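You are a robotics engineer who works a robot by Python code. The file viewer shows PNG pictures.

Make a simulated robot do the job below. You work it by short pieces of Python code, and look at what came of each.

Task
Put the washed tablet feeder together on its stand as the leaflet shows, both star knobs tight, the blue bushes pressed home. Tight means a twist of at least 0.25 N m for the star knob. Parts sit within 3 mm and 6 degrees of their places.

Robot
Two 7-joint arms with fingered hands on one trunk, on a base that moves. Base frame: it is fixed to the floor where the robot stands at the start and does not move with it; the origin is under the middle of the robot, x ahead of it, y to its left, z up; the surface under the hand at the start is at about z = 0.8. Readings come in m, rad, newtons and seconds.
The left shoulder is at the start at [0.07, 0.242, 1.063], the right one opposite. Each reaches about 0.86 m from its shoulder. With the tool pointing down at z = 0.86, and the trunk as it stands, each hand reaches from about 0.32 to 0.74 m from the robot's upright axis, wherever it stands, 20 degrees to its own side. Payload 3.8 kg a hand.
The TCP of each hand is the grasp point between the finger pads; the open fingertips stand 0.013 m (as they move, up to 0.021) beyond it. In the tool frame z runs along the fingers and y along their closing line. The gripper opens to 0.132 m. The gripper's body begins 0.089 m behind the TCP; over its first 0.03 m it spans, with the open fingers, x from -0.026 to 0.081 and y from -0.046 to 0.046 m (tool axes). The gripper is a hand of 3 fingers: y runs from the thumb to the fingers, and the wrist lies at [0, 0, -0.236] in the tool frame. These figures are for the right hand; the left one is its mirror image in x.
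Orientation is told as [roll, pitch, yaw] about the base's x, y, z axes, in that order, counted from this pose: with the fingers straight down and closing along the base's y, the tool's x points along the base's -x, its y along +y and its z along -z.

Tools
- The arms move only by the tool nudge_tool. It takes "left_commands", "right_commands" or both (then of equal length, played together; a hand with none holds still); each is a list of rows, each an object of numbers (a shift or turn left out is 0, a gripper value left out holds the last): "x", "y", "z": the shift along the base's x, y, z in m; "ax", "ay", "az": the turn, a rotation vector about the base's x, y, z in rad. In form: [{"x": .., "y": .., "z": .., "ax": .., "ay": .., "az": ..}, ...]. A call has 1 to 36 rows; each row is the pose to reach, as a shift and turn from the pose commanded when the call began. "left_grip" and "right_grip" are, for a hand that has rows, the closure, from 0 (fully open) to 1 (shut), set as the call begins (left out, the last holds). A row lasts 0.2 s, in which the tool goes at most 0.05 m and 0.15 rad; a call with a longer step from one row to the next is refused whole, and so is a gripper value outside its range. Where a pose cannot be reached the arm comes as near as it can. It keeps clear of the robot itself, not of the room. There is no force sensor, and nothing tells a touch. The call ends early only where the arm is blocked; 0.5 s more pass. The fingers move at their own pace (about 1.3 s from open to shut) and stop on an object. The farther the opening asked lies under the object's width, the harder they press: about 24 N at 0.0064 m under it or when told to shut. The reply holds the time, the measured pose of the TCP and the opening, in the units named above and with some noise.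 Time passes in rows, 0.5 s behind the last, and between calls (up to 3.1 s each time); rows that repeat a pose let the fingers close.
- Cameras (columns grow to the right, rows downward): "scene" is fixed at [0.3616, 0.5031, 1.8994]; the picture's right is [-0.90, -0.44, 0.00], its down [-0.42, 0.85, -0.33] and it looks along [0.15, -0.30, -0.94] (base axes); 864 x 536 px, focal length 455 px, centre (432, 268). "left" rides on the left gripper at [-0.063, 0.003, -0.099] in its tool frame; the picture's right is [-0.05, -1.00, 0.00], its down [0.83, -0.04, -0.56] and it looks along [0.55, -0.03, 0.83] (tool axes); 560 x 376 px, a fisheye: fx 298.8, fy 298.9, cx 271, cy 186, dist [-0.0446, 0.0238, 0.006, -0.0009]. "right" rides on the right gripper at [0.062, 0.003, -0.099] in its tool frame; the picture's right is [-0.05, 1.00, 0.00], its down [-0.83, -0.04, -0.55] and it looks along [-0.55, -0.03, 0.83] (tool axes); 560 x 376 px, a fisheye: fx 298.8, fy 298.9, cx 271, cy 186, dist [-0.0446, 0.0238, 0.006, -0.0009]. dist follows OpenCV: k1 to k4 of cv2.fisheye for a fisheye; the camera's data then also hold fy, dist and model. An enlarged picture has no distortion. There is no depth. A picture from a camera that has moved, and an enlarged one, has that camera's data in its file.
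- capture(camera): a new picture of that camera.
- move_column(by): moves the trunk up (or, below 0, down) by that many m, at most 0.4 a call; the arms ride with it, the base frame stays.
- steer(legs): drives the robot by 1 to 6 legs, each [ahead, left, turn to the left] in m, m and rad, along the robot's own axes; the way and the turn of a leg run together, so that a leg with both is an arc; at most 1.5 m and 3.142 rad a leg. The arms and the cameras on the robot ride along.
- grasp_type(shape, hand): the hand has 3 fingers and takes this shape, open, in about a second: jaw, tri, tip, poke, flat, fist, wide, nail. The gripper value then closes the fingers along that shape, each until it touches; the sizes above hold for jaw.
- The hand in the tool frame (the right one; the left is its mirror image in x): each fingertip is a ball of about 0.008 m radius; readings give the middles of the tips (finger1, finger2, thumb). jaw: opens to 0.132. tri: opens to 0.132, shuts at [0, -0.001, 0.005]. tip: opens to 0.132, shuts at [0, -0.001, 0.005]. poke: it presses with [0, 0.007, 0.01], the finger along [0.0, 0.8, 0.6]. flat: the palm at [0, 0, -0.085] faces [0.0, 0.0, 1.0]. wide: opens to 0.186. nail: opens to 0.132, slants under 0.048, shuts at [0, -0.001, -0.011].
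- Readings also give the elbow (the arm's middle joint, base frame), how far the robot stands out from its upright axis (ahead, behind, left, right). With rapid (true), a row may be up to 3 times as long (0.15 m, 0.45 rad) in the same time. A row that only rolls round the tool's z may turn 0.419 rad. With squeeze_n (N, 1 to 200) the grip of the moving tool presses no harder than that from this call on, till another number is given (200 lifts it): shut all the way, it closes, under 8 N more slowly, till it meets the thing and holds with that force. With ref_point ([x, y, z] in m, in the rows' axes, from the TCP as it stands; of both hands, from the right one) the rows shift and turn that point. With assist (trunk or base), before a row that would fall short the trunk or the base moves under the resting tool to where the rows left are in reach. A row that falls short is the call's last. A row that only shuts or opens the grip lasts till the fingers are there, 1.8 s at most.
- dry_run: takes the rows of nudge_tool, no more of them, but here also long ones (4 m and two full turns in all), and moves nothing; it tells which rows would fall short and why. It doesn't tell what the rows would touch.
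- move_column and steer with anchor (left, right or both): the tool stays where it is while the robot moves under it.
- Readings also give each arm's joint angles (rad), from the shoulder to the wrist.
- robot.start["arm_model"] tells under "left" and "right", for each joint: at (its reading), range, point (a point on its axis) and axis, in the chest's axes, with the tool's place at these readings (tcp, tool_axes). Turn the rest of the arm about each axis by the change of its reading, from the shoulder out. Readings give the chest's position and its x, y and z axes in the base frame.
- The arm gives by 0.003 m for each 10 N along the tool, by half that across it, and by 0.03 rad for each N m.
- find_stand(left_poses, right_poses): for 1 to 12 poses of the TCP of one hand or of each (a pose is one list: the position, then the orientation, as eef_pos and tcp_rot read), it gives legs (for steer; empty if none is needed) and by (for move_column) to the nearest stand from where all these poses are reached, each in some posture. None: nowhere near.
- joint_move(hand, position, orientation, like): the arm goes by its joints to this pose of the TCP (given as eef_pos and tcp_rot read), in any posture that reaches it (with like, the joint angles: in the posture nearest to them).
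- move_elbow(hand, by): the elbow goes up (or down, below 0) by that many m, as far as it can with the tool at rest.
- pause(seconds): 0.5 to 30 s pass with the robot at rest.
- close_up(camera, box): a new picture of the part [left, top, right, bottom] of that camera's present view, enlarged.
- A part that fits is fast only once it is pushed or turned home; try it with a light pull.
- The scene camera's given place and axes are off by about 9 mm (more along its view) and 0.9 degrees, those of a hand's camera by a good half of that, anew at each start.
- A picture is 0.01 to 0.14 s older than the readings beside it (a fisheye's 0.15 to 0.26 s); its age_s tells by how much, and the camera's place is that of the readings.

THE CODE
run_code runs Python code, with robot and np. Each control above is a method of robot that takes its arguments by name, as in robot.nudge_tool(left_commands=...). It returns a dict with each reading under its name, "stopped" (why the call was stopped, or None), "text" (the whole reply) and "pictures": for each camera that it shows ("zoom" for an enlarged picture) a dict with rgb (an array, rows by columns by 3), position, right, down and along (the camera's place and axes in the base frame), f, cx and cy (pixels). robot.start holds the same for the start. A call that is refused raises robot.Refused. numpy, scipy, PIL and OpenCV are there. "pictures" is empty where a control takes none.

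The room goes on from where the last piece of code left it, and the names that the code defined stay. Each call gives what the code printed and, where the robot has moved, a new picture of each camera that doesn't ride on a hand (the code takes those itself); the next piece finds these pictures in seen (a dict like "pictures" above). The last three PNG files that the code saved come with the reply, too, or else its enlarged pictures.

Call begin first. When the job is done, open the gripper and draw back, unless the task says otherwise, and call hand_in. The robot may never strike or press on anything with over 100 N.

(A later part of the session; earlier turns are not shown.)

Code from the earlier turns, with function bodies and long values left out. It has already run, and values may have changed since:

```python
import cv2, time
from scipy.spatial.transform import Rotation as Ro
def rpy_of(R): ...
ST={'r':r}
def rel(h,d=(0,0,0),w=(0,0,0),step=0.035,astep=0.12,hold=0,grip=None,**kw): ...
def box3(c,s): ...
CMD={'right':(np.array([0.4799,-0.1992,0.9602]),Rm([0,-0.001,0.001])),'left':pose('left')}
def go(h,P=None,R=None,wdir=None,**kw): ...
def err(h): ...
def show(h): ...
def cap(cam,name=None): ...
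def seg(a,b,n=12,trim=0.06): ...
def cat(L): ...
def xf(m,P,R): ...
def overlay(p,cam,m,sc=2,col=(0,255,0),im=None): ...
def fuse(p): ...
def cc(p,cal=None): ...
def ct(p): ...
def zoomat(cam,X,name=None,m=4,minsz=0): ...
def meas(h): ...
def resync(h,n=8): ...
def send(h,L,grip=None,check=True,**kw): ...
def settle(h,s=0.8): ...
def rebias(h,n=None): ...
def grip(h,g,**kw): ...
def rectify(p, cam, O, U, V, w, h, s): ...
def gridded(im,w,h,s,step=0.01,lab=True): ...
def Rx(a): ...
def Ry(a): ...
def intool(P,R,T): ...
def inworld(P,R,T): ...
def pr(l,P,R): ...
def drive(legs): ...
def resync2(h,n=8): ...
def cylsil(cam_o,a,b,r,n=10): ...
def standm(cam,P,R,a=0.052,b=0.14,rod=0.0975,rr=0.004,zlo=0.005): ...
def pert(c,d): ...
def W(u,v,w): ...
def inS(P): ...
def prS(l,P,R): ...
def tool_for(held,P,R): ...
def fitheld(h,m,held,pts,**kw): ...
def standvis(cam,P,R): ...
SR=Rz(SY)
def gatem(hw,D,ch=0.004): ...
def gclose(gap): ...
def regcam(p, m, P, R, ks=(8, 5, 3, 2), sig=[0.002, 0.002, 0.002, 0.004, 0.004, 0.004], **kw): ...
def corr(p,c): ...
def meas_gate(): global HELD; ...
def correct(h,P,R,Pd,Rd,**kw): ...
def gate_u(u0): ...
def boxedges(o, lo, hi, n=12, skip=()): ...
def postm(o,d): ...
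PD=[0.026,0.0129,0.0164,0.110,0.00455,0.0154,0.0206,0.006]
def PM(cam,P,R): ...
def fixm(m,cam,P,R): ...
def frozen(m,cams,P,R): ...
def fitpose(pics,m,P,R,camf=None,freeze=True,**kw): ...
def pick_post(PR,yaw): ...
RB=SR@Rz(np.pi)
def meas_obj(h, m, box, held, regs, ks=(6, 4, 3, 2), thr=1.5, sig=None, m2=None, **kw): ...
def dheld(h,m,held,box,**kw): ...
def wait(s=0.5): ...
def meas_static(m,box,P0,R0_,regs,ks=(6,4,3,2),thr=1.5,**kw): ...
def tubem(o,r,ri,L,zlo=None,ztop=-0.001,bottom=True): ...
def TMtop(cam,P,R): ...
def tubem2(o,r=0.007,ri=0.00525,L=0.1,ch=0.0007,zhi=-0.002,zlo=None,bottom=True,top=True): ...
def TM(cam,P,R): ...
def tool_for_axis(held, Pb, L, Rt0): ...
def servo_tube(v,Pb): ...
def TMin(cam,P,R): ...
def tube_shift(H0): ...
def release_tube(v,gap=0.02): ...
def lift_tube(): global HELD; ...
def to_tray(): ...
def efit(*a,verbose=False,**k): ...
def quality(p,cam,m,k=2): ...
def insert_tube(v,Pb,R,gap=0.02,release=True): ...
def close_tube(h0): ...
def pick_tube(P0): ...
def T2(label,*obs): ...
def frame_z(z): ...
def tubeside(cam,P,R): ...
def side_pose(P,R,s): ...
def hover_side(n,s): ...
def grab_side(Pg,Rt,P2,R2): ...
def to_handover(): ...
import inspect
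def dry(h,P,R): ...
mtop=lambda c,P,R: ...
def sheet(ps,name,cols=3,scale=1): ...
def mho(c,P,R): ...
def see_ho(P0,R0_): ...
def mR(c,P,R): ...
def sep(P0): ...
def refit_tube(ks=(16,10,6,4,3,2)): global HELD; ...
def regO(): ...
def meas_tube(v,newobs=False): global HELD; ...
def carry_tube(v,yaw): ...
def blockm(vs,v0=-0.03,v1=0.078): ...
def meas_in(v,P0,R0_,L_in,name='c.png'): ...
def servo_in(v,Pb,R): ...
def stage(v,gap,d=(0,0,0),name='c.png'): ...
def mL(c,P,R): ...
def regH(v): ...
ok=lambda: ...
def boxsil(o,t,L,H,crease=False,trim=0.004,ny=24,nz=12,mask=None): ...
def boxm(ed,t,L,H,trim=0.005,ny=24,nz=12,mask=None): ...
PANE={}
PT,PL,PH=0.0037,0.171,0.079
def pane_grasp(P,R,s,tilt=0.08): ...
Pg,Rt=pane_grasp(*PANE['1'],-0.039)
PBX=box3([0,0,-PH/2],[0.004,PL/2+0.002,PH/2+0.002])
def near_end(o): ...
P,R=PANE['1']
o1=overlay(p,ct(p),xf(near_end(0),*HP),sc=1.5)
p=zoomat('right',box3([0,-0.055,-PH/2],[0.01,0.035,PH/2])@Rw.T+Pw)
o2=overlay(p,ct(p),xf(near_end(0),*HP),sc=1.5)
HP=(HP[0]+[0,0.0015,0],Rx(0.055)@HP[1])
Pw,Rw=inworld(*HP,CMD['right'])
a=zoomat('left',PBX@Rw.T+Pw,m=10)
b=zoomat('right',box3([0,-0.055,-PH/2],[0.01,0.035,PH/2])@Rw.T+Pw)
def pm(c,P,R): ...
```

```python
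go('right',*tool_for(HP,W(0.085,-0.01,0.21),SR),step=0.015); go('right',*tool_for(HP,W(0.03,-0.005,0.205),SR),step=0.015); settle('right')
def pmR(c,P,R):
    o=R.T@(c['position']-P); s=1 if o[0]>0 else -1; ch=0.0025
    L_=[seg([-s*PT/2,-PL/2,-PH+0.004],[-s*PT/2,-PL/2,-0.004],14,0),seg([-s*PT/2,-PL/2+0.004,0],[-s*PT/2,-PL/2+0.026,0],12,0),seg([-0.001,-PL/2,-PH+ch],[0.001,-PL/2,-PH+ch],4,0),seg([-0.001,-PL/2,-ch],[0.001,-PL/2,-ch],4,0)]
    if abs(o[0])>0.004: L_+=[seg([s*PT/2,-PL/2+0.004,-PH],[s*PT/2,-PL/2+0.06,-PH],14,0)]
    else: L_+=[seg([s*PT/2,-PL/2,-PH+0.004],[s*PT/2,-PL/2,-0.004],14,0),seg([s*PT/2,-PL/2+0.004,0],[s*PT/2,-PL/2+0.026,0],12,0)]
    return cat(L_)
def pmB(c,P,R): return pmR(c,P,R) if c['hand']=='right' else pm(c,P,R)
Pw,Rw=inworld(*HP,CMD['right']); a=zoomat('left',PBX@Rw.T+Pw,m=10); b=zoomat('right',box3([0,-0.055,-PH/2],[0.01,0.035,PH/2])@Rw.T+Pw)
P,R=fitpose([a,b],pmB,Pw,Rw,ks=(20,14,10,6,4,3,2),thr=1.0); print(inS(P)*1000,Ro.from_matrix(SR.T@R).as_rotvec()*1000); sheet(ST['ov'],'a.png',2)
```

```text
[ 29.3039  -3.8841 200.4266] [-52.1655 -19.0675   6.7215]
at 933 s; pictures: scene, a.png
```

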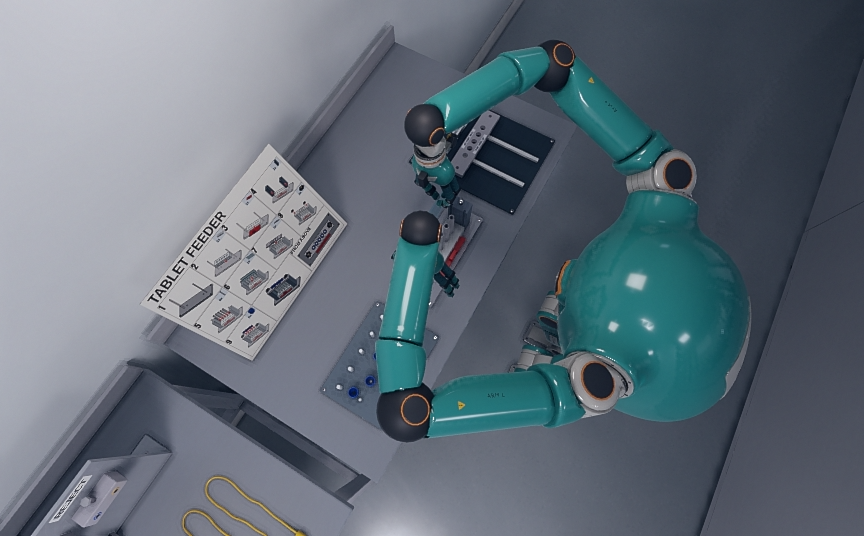

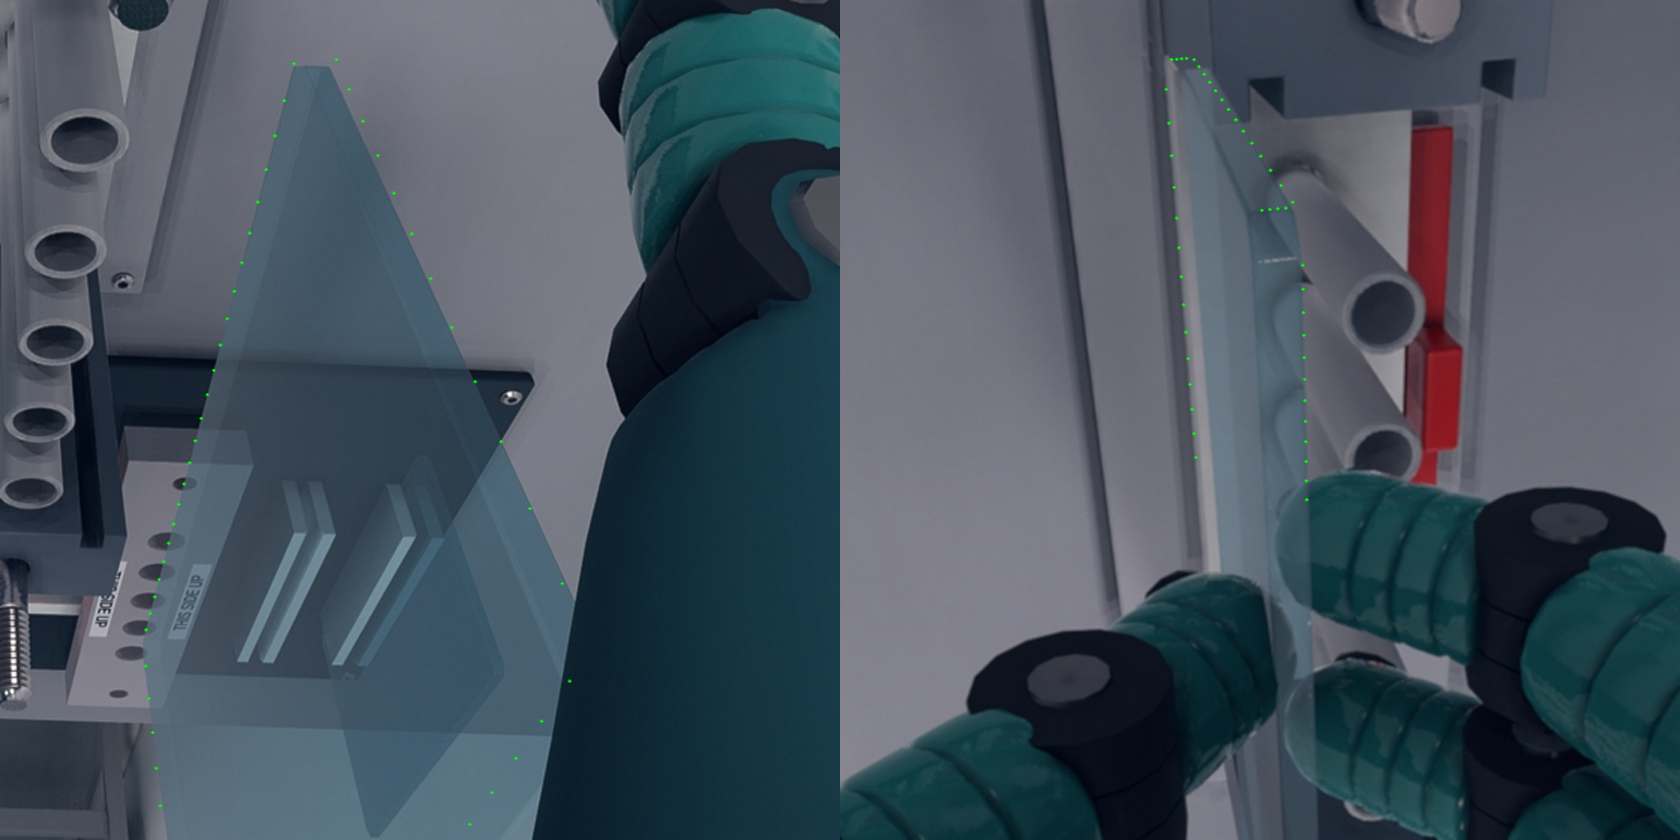

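```python
def tint(p,g=500):
    im=cv2.GaussianBlur(p['rgb'].astype(np.float32),(0,0),0.8)+6; t=np.log((im[...,2]+im[...,1])/2/im[...,0])
    q={k:v for k,v in p.items() if k not in('_g','_im')}; q['rgb']=np.repeat(np.clip(40+g*t,0,255).astype(np.uint8)[...,None],3,2); return q
print([k for k in a])
sheet([tint(a),tint(b)],'a.png',2,1.5)
```

```text
['position', 'right', 'down', 'along', 'f', 'cx', 'cy', 'age_s', 'rgb', 'hand', 'tcp', 'cmd', 'fk', 'gap', '_f', '_g']
at 933 s; pictures: a.png
```

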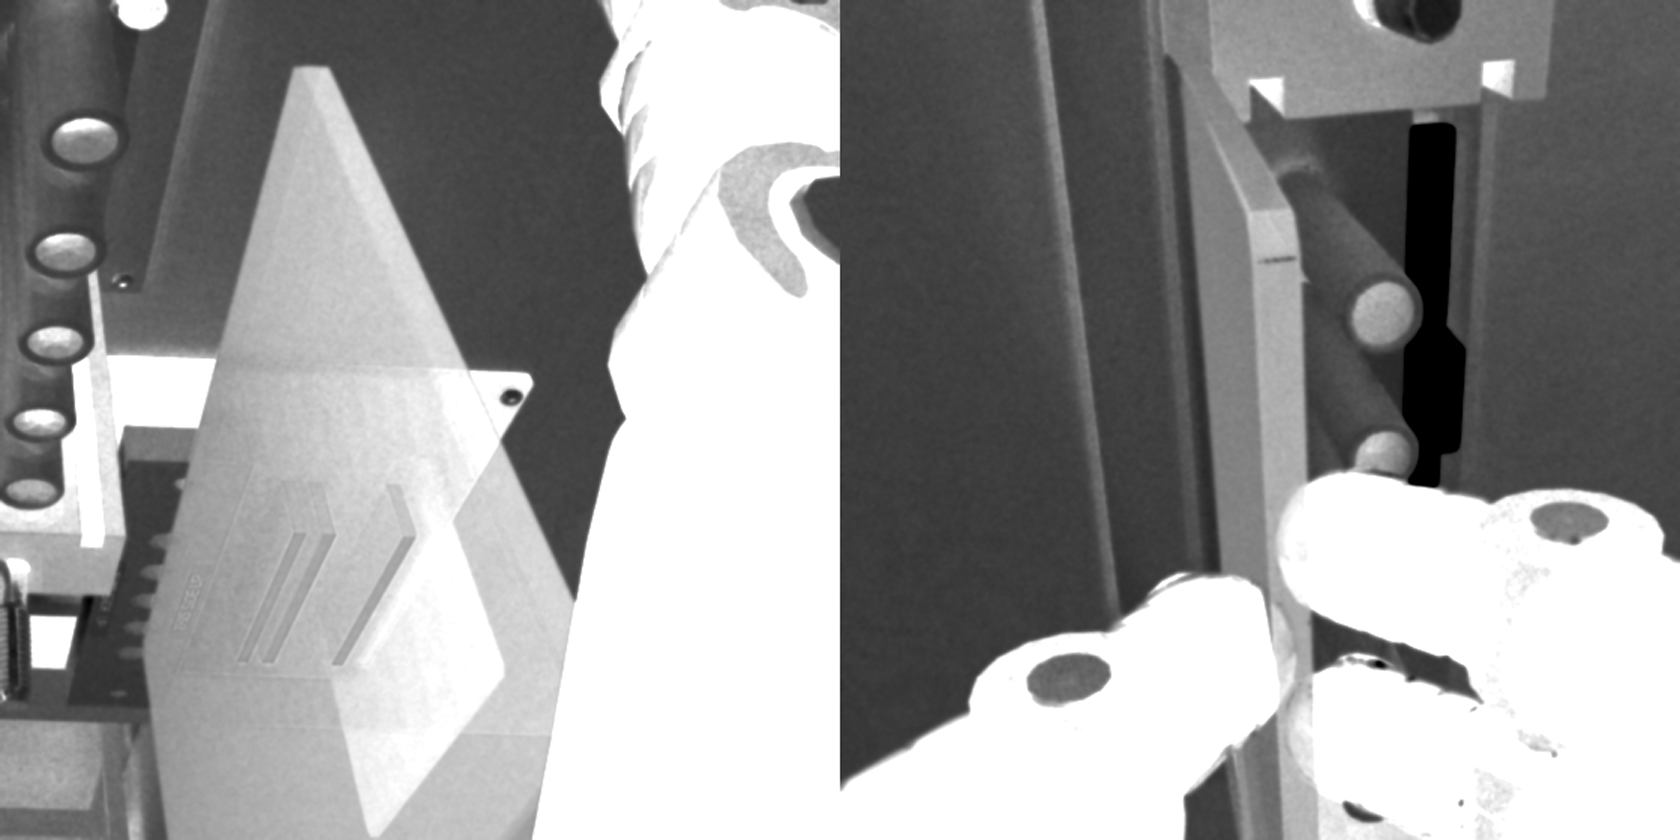

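```python
CH=0.004
def pmR(o,t,ch):
    s=1 if o[0]>0 else -1; y=-PL/2
    L_=[seg([-s*t/2,y,-PH+0.006],[-s*t/2,y,-0.006],14,0),seg([-s*t/2,y+0.006,0],[-s*t/2,y+0.026,0],12,0),seg([-0.001,y,-PH+ch],[0.001,y,-PH+ch],4,0),seg([-0.001,y,-ch],[0.001,y,-ch],4,0),seg([s*t/2,y+0.006,0],[s*t/2,y+0.026,0],8,0)]
    if abs(o[0])>0.004: L_+=[seg([s*t/2,y+0.006,-PH],[s*t/2,y+0.07,-PH],14,0)]
    else: L_+=[seg([s*t/2,y,-PH+0.006],[s*t/2,y,-0.006],14,0)]
    return cat(L_)
def pmL(o,t,ch):
    return cat([boxm(boxsil(o,t,PL,PH),t,PL,PH,trim=0.007),seg([-0.001,PL/2,-PH+ch],[0.001,PL/2,-PH+ch],5,0)])
ps=[tint(a),tint(b)]; cams=[cc(a),cc(b)]
P0,R0_=P,Ro.from_rotvec(SR@[-0.045,-0.008,0.003]).as_matrix()@SR
os_=[R0_.T@(c['position']-P0) for c in cams]
def fun(x,i): return cams[i],xf((pmL,pmR)[i](os_[i],PT+x[6],CH+x[7]),P0+x[:3],Ro.from_rotvec(x[3:6]).as_matrix()@R0_)
x=efit(ps,fun,np.zeros(8),ks=(16,12,8,5,3,2,2),thr=1.5,verbose=True); print(x*1000)
P,R=P0+x[:3],Ro.from_rotvec(x[3:6]).as_matrix()@R0_; print(inS(P)*1000,Ro.from_matrix(SR.T@R).as_rotvec()*1000,intool(P,R,fuse(b))[0]*1000)
sheet([overlay(p,*fun(x,i),sc=1.5,col=(255,0,0)) for i,p in enumerate(ps)],'a.png',2,1)
```

```text
efit used [46, 48] of 77 med 0.44
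[ 0.5296 -0.0213  3.6738  1.096  18.6589  1.3613 -0.291  -1.0514]
[ 29.8339  -3.8758 204.1003] [-44.9091  10.6571   4.7812] [-40.9938   1.4748  -1.4129]
at 933 s; pictures: a.png
```

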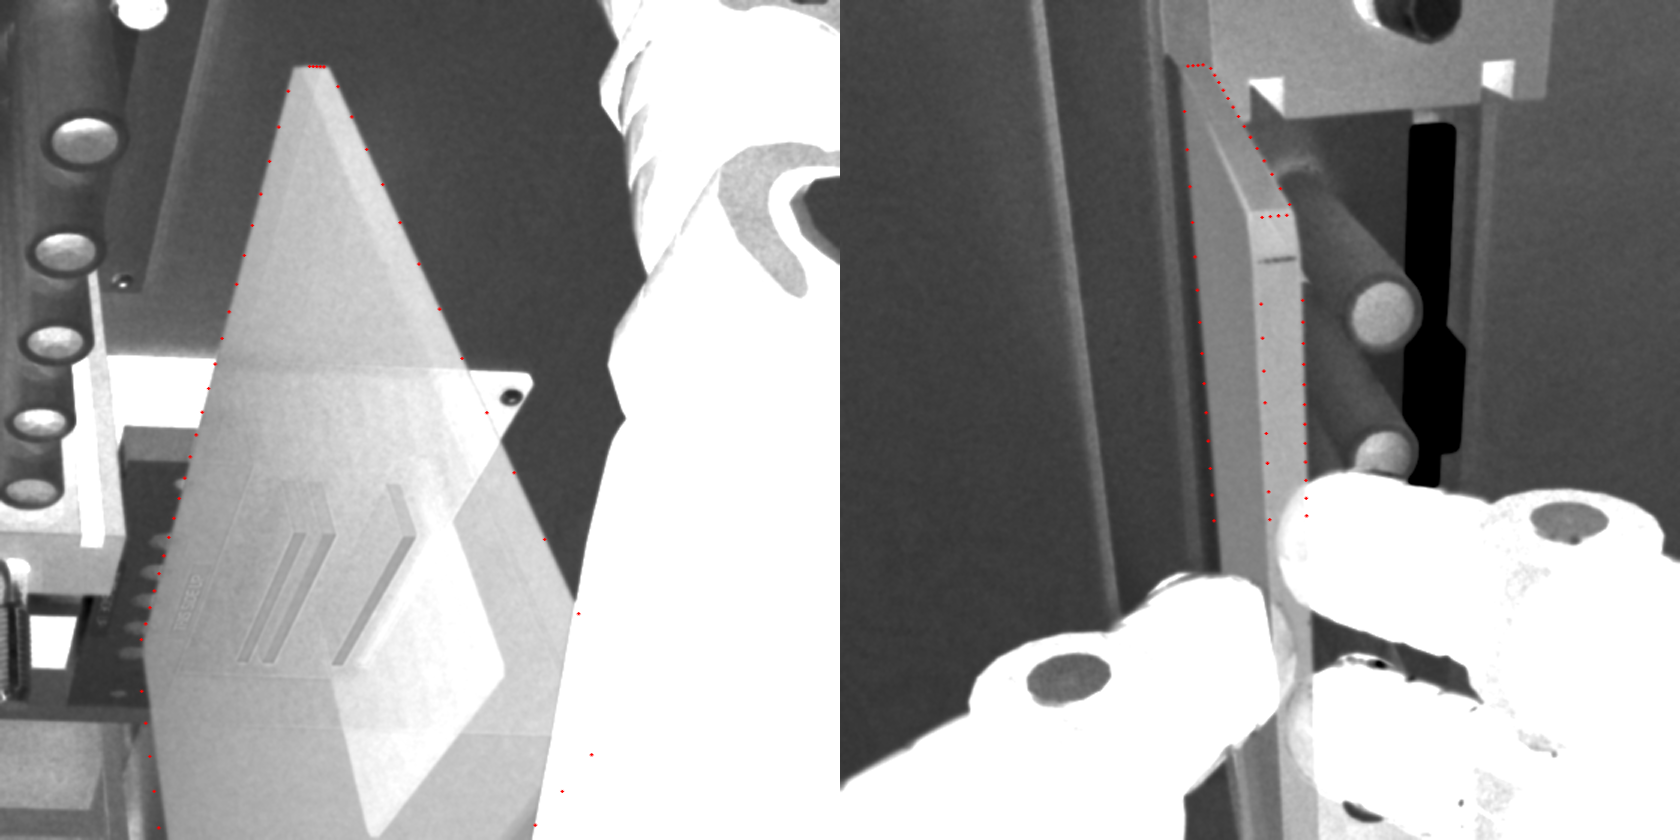

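```python
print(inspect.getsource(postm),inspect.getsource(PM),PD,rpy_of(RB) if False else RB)
PT=0.004; CH=0.0035
R=Ro.from_rotvec(SR@[0,-0.005,0]).as_matrix()@R
HP=intool(P,R,fuse(b))
go('right',*tool_for(HP,W(0.03,0,0.21),SR),step=0.01); go('right',*tool_for(HP,W(-0.018,0,0.21),SR),step=0.012); go('right',*tool_for(HP,W(-0.018,0,0.199),SR),step=0.006); settle('right'); show('right')
a=zoomat('left',box3(W(-0.012,0.085,0.12),[0.02,0.02,0.02])); b=zoomat('right',box3(W(-0.012,-0.08,0.12),[0.02,0.025,0.02]))
sheet([a,b,tint(a,350),tint(b,350)],'a.png',2,1.3)
```

```text
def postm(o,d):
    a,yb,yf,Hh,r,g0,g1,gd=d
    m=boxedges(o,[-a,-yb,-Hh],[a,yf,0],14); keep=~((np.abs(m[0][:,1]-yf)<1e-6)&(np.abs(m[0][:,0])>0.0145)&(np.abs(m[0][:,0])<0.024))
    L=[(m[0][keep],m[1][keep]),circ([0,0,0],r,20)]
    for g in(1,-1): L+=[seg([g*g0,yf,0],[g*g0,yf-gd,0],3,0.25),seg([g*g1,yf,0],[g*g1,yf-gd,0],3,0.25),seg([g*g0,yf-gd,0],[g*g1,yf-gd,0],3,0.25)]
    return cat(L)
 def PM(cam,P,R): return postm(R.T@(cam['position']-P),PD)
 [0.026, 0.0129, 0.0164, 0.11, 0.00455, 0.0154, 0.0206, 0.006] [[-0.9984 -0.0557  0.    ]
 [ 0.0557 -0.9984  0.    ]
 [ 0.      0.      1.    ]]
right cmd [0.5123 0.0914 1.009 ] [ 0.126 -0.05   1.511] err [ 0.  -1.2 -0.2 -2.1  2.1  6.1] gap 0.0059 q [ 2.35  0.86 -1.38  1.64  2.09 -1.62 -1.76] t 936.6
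at 937 s; pictures: scene, a.png
```

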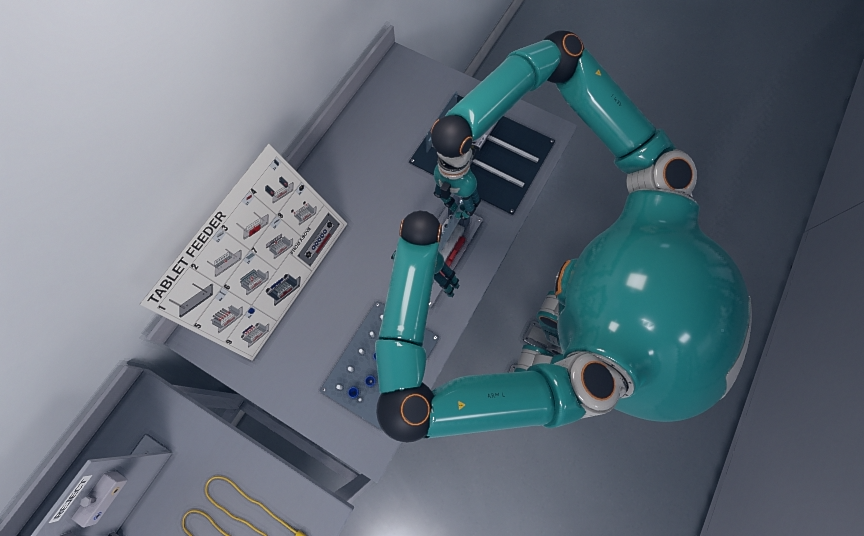

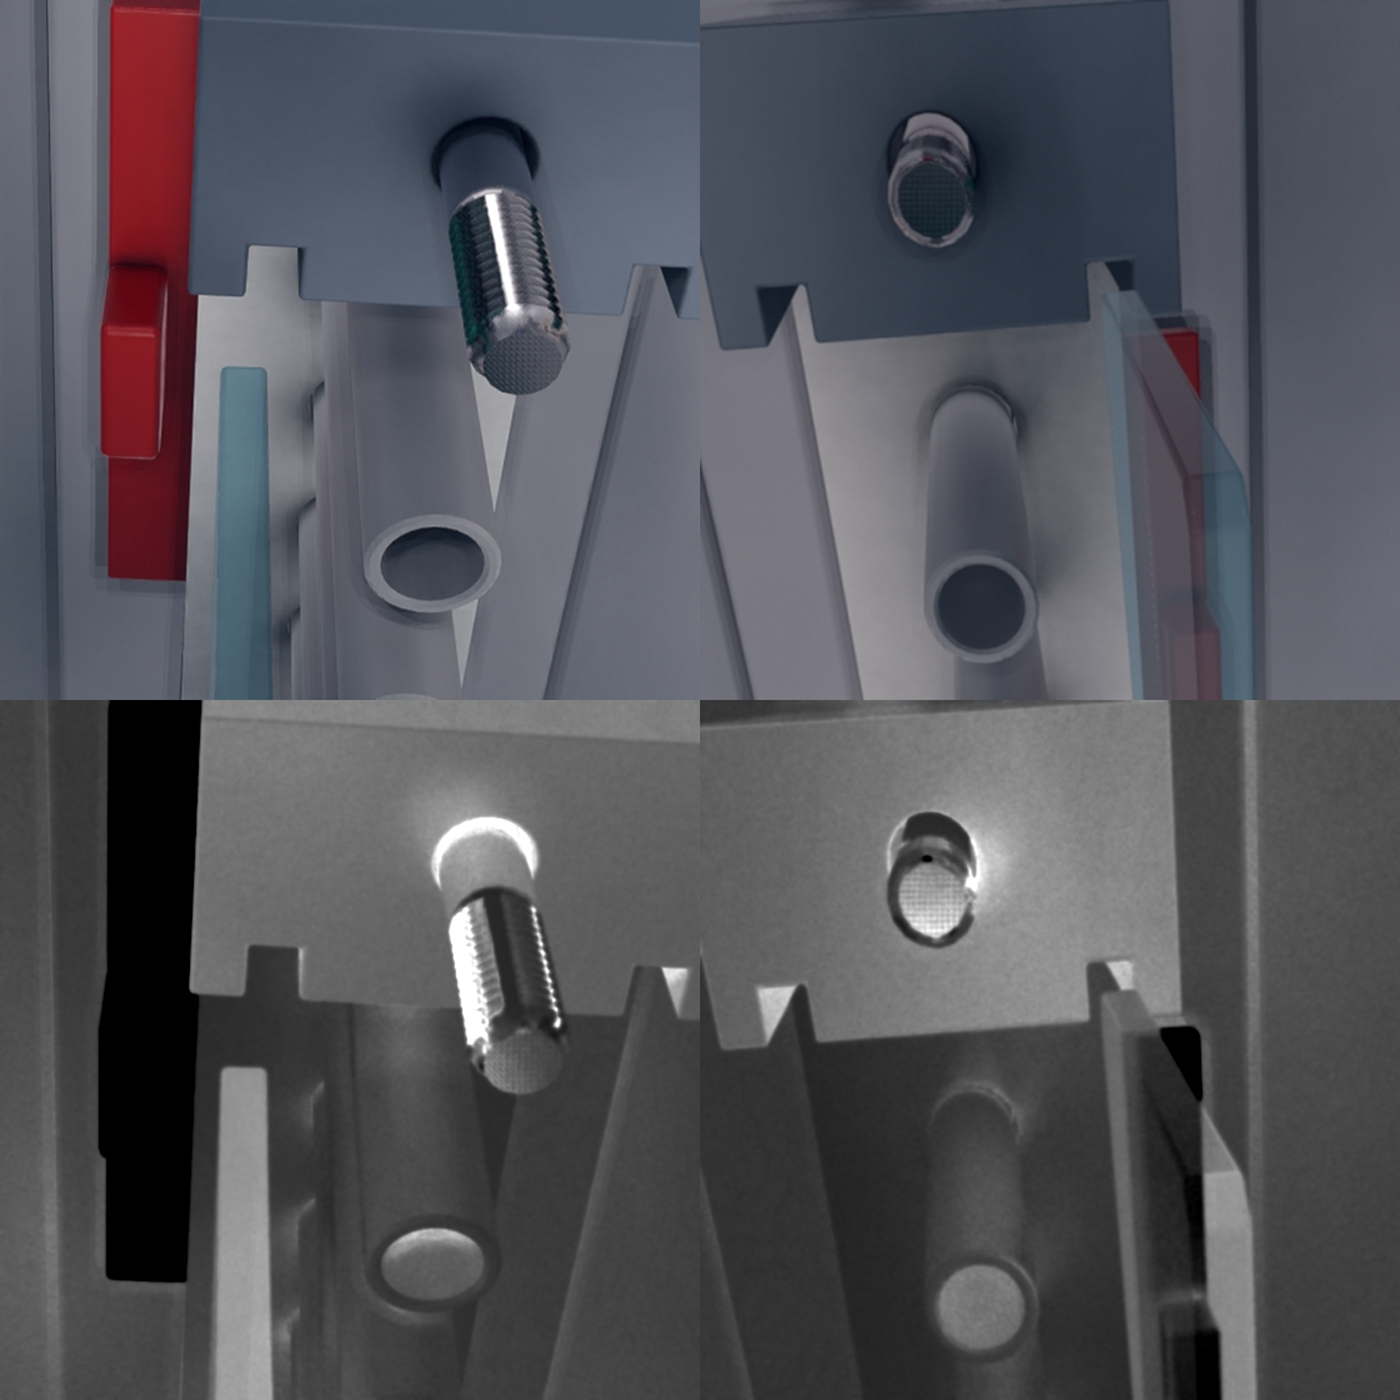

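```python
def posttop(side=0):
    a,yb,yf,Hh,r,g0,g1,gd=PD
    L=[seg([-a,-yb,0],[-a,yf,0],10),seg([a,-yb,0],[a,yf,0],10),seg([-0.014,yf,0],[0.014,yf,0],14),seg([-a,-yb,0],[a,-yb,0],14)]
    for g in(1,-1):
        L+=[seg([g*0.0215,yf,0],[g*0.025,yf,0],3,0.1)]
        if g!=side: L+=[seg([g*g0,yf,0],[g*g0,yf-gd,0],4,0.2),seg([g*g1,yf,0],[g*g1,yf-gd,0],4,0.2),seg([g*g0,yf-gd,0],[g*g1,yf-gd,0],4,0.2)]
    return cat(L)
POST={'left':(W(-0.0003,0.097,0.11),RB),'right':(W(-0.0005,-0.0977,0.11),SR)}
def pmL(o,t=PT,ch=CH):
    y=PL/2; L_=[seg([-0.001,y,-PH+ch],[0.001,y,-PH+ch],6,0)]
    for s in(1,-1):
        if s*o[0]>0.004: L_.append(seg([s*t/2,y-0.006,-PH],[s*t/2,y-0.05,-PH],10,0))
        else: L_.append(seg([s*t/2,y,-PH+0.006],[s*t/2,y,-0.03],14,0))
    return cat(L_)
def meas_pane(u,side=0,ks=(12,8,5,3,2,2),name='a.png',sig=[.002,.002,.0007,.006,.01,.01]):
    global HP
    ps={};G={};ov=[]
    Pw,Rw=inworld(*HP,CMD['right'])
    for h,sg in(('left',1),('right',-1)):
        pts=np.r_[box3(W(0,sg*0.095,0.11),[0.027,0.017,0]),box3([0,sg*(PL/2-0.012),-PH/2-(0.012 if sg>0 else 0)],[0.003,0.014,PH/2-(0.012 if sg>0 else 0)])@Rw.T+Pw]
        p=ps[h]=zoomat(h,pts); Pp,Rp=fitpose([p],posttop(side*(-sg)),*POST[h],free=(0,1,5),ks=(8,5,3,2),thr=1.5); G[h]=(Pp,Rp); ov+=ST['ov']
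    pl=[tint(ps[h],350) for h in('left','right')]
    cs={id(q):corr(ps[h],(np.eye(3),POST[h][0]-G[h][0])) for q,h in zip(pl,('left','right'))}
    Pw,Rw=inworld(*HP,fuse(ps['right'])); sh=POST['right'][0]-G['right'][0]; Pw=Pw+sh
    m=lambda c,P,R:pmL(R.T@(c['position']-P)) if c['hand']=='left' else pmR(R.T@(c['position']-P),PT,CH)
    P,R=fitpose(pl,m,Pw,Rw,ks=ks,camf=lambda p:cs[id(p)],thr=1.5,sig=sig)
    Q=[quality(q,cs[id(q)],xf(m(cs[id(q)],P,R),P,R)) for q in pl]
    ov=[overlay(None if 0 else q,cs[id(q)],xf(m(cs[id(q)],P,R),P,R),sc=1.5,col=(255,0,0),im=o) for q,o in zip(pl,ov)]
    E={}
    for h,sg in(('left',1),('right',-1)):
        g=POST[h][0]+G[h][1]@[-sg*u,0.0164-0.006,0]; c=P+R@[0,sg*PL/2,-PH]; E[h]=SR.T@(c-g)
    print('shift L',((G['left'][0]-POST['left'][0])*1000).round(2)[:2],'R',((G['right'][0]-POST['right'][0])*1000).round(2)[:2],'yaw',[round(1000*Ro.from_matrix(G[h][1]@POST[h][1].T).as_rotvec()[2],1) for h in G])
    print('corner - groove bottom: +v',(E['left']*1000).round(2),' -v',(E['right']*1000).round(2),'rot',(Ro.from_matrix(SR.T@R).as_rotvec()*1000).round(1),'q',np.round(Q,2))
    HP=intool(P-sh,R,fuse(ps['right'])); print('  in hand',(HP[0]*1000).round(2)); sheet(ov,name,2); return P,R,E
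P,R,E=meas_pane(-0.018,ks=(20,14,10,6,4,3,2))
```

```text
shift L [0.7  0.87] R [-0.45  0.27] yaw [np.float64(-2.5), np.float64(3.2)]
corner - groove bottom: +v [-2.76 -2.02 11.8 ]  -v [ 0.13  1.01 10.71] rot [ 6.3 13.1 15.8] q [0.88 0.73]
  in hand [-40.54   2.    -2.68]
at 937 s; pictures: a.png
```

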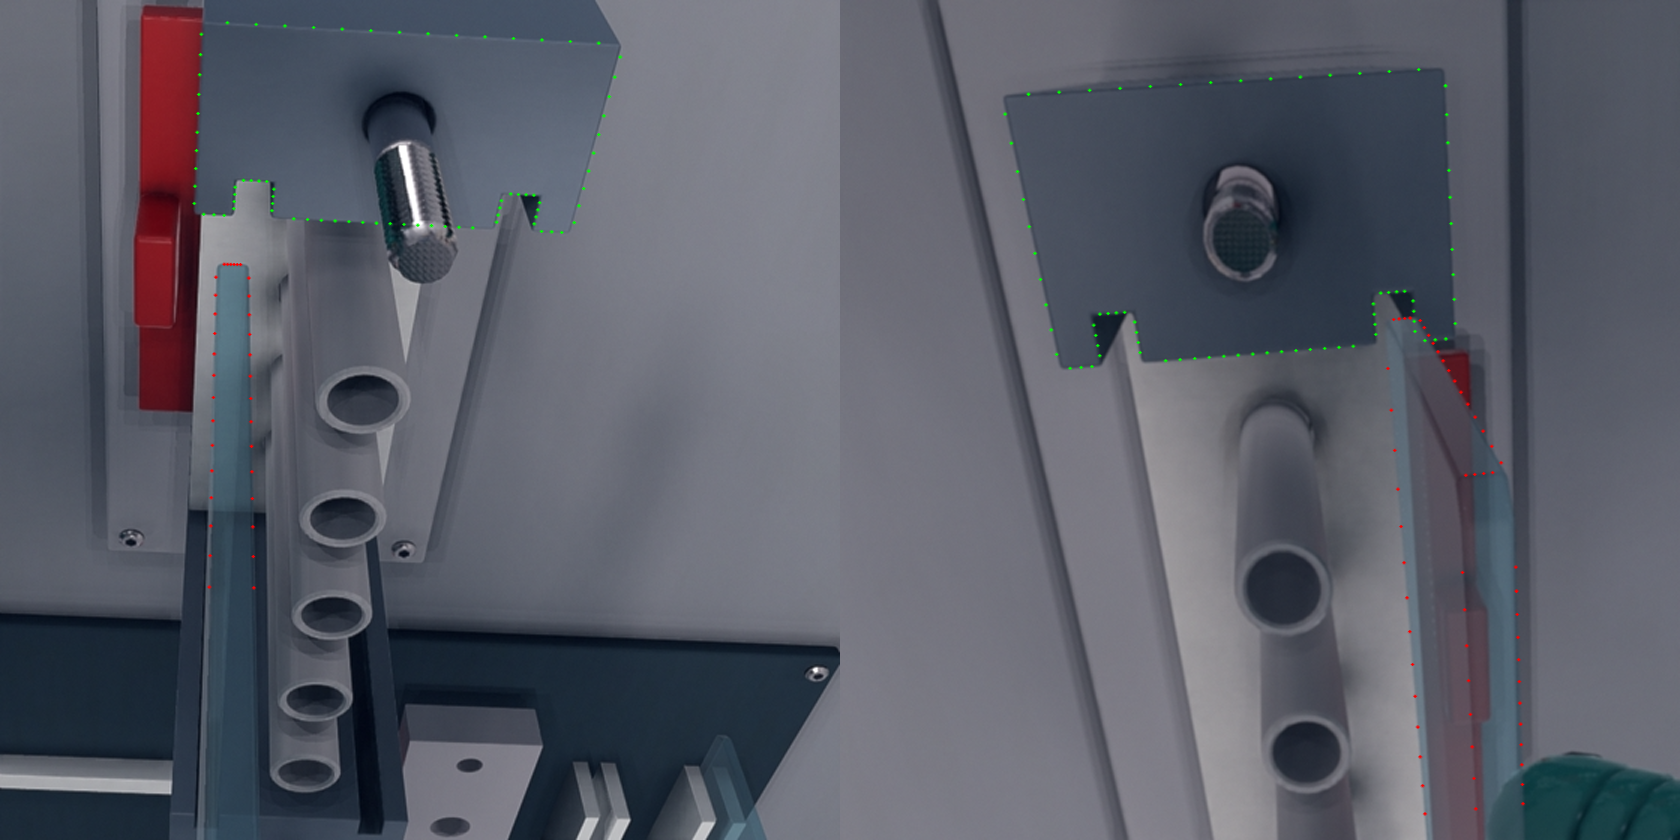

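```python
def pane_step(P,R,E,h,rot=True,gain=1.0):
    Pb=P+R@[0,0,-PH]; em=(E['left']+E['right'])/2; de=E['left']-E['right']
    w=SR@np.array([-de[2]/PL,-Ro.from_matrix(SR.T@R).as_rotvec()[1],de[0]/PL]) if rot else np.zeros(3)
    correct('right',Pb,np.eye(3),Pb+SR@np.r_[-em[:2]*gain,h-em[2]],Ro.from_rotvec(w).as_matrix(),step=0.003); wait(0.6)
pane_step(P,R,E,0.003)
P,R,E=meas_pane(-0.018,-1)
```

```text
shift L [0.68 0.84] R [-0.15  0.35] yaw [np.float64(-3.6), np.float64(3.6)]
corner - groove bottom: +v [-0.72 -1.    2.46]  -v [-0.36  2.03  2.75] rot [-1.7  2.1  0.9] q [1.  0.7]
  in hand [-40.57   2.19  -2.42]
at 938 s; pictures: scene, a.png
```

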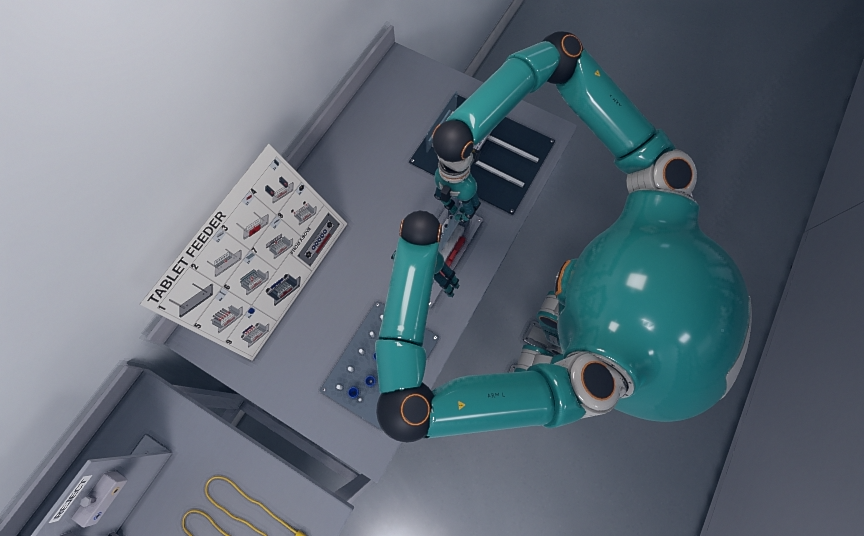

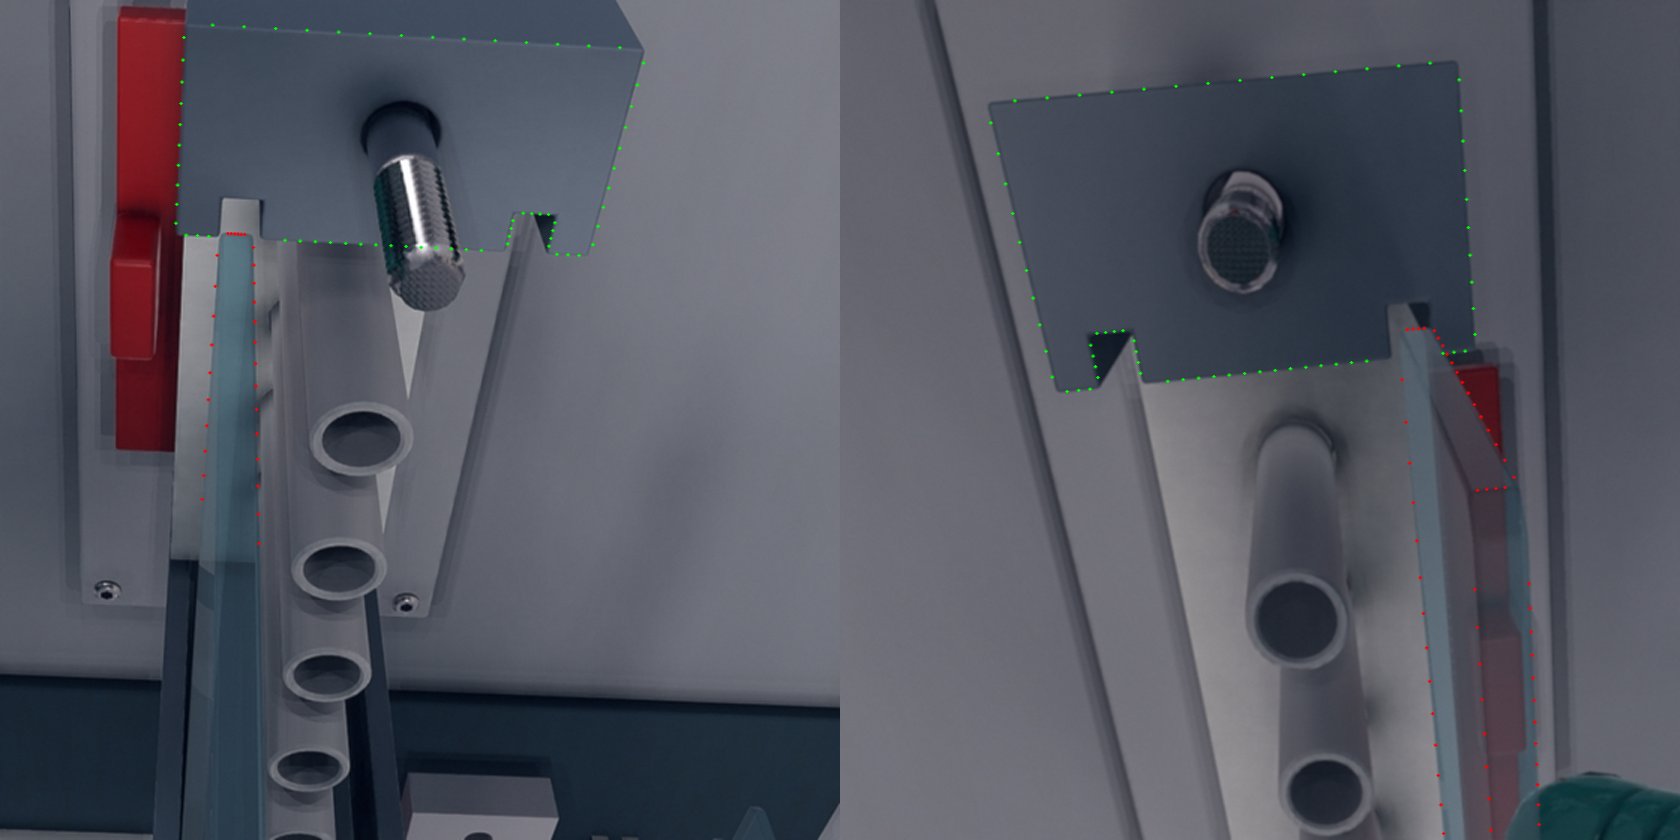

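```python
pane_step(P,R,E,0.0008,rot=False); P,R,E=meas_pane(-0.018,-1)
if max(abs(E['left'][0]),abs(E['right'][0]))>0.0004:
    pane_step(P,R,E,0.0008,rot=False,gain=0.8); P,R,E=meas_pane(-0.018,-1)
assert max(abs(E['left'][0]),abs(E['right'][0]))<0.0005
pane_step(P,R,E,-0.005,rot=False,gain=0.5); P,R,E=meas_pane(-0.018,-1,name='b.png')
```

```text
shift L [0.68 0.86] R [-0.36  0.91] yaw [np.float64(-4.0), np.float64(3.8)]
corner - groove bottom: +v [ 0.07 -2.07  0.95]  -v [0.37 0.97 0.69] rot [1.5 0.8 0.6] q [1.   0.55]
  in hand [-40.72   2.2   -2.03]
shift L [0.73 0.83] R [-0.28  0.56] yaw [np.float64(-3.3), np.float64(4.1)]
corner - groove bottom: +v [-0.68 -1.23 -4.66]  -v [ 0.05  1.8  -4.65] rot [-0.1  6.3  3. ] q [0.87 0.77]
  in hand [-40.5    2.    -2.89]
at 941 s; pictures: scene, a.png, b.png
```

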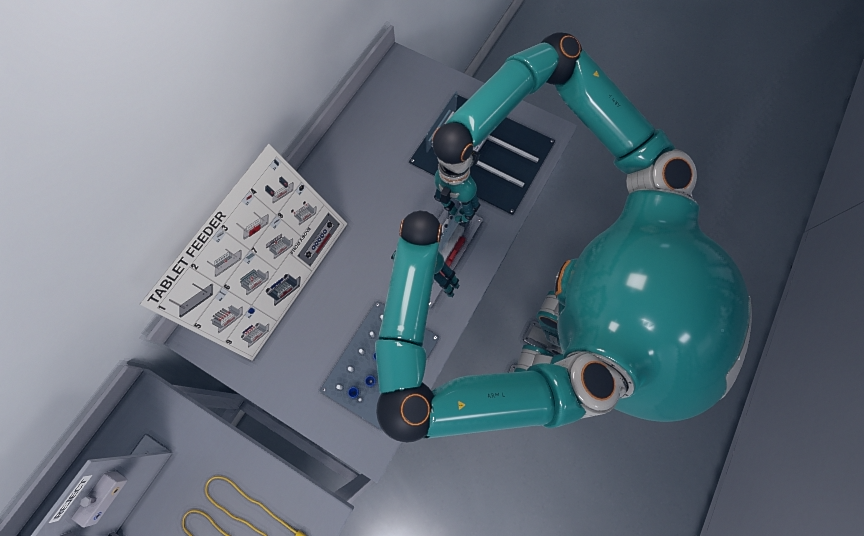

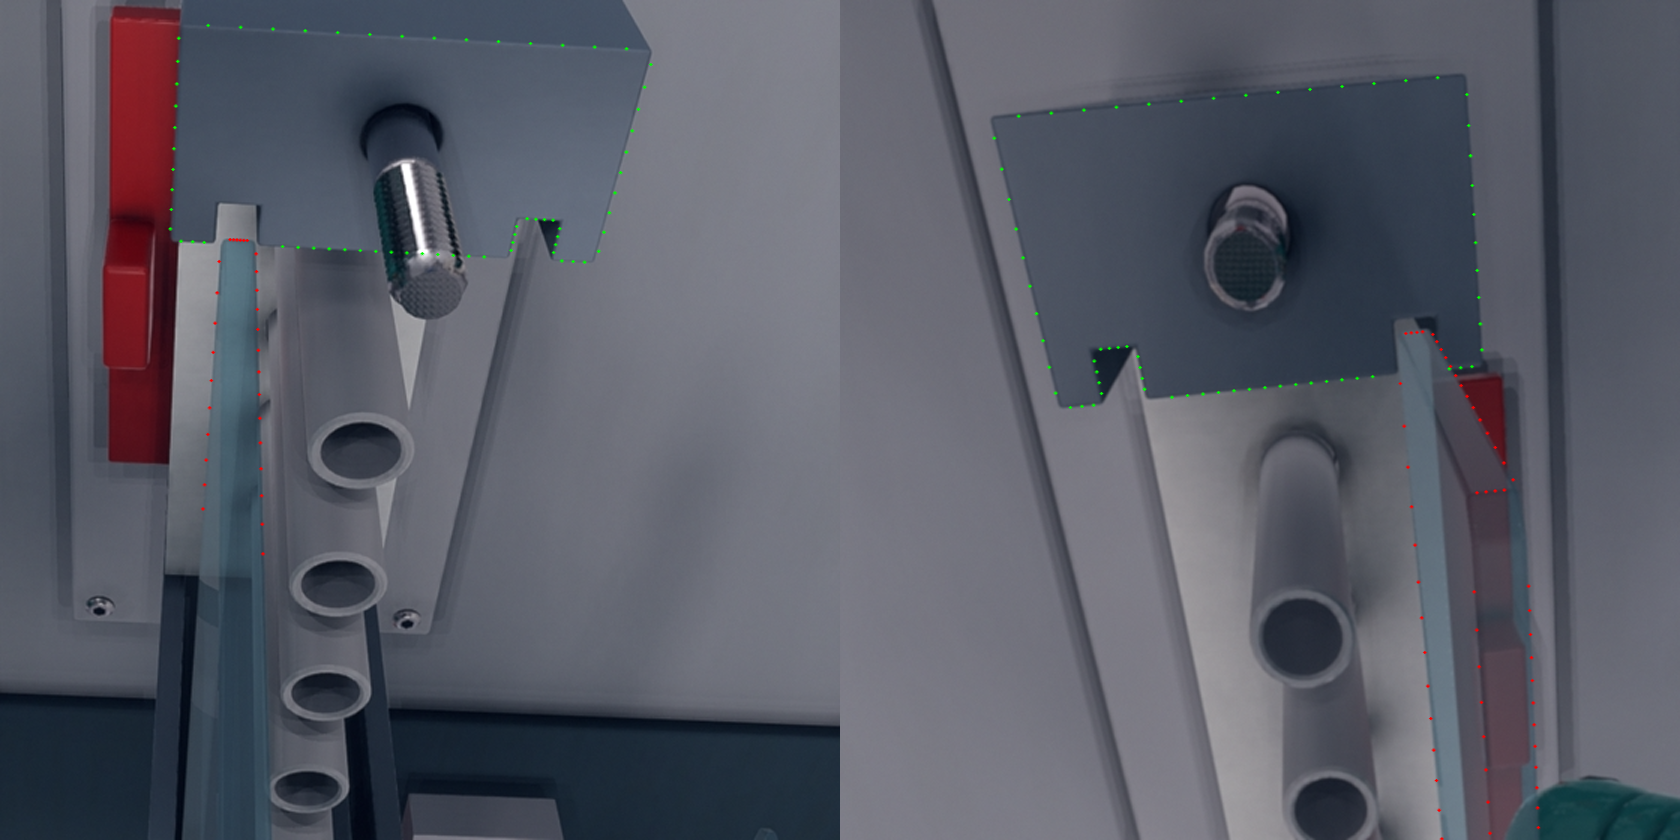

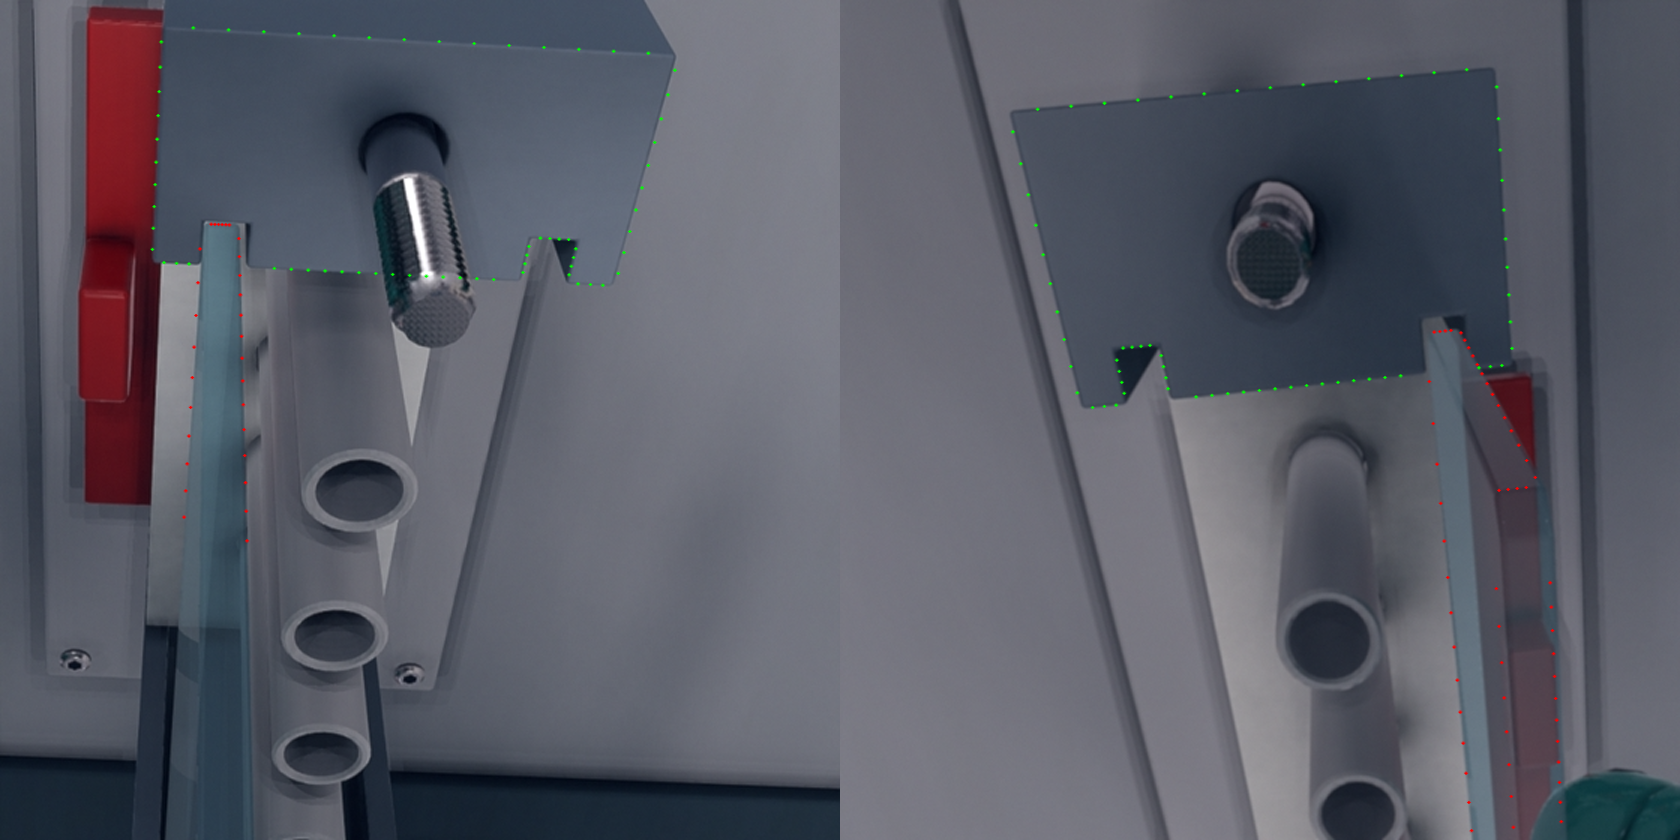

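```python
def pane_top(name='a.png'):
    Pw,Rw=inworld(*HP,CMD['right'])
    a=zoomat('left',box3([0,PL/2-0.03,-0.012],[0.012,0.04,0.02])@Rw.T+Pw); b=zoomat('right',box3([0,-PL/2+0.02,-0.02],[0.015,0.035,0.02])@Rw.T+Pw)
    m=xf(cat([seg([s*PT/2,-PL/2+CH,0],[s*PT/2,PL/2-CH,0],40,0) for s in(1,-1)]+[seg([-0.002,s*PL/2,-CH],[0.002,s*PL/2,-CH],4,0) for s in(1,-1)]),Pw,Rw)
    print('expected top',inS(Pw)*1000,err('right').round(1)); sheet([overlay(p,cc(p),m,sc=1.5) for p in(a,b)],name,2)
rel('right',SR@[0.0002,-0.0002,-0.028],step=0.004); wait(0.6); pane_top()
```

```text
expected top [-17.4107  -0.0123 156.6297] [-0.5 -1.1  0.4 -1.9  1.3 -0.6]
at 943 s; pictures: scene, a.png
```

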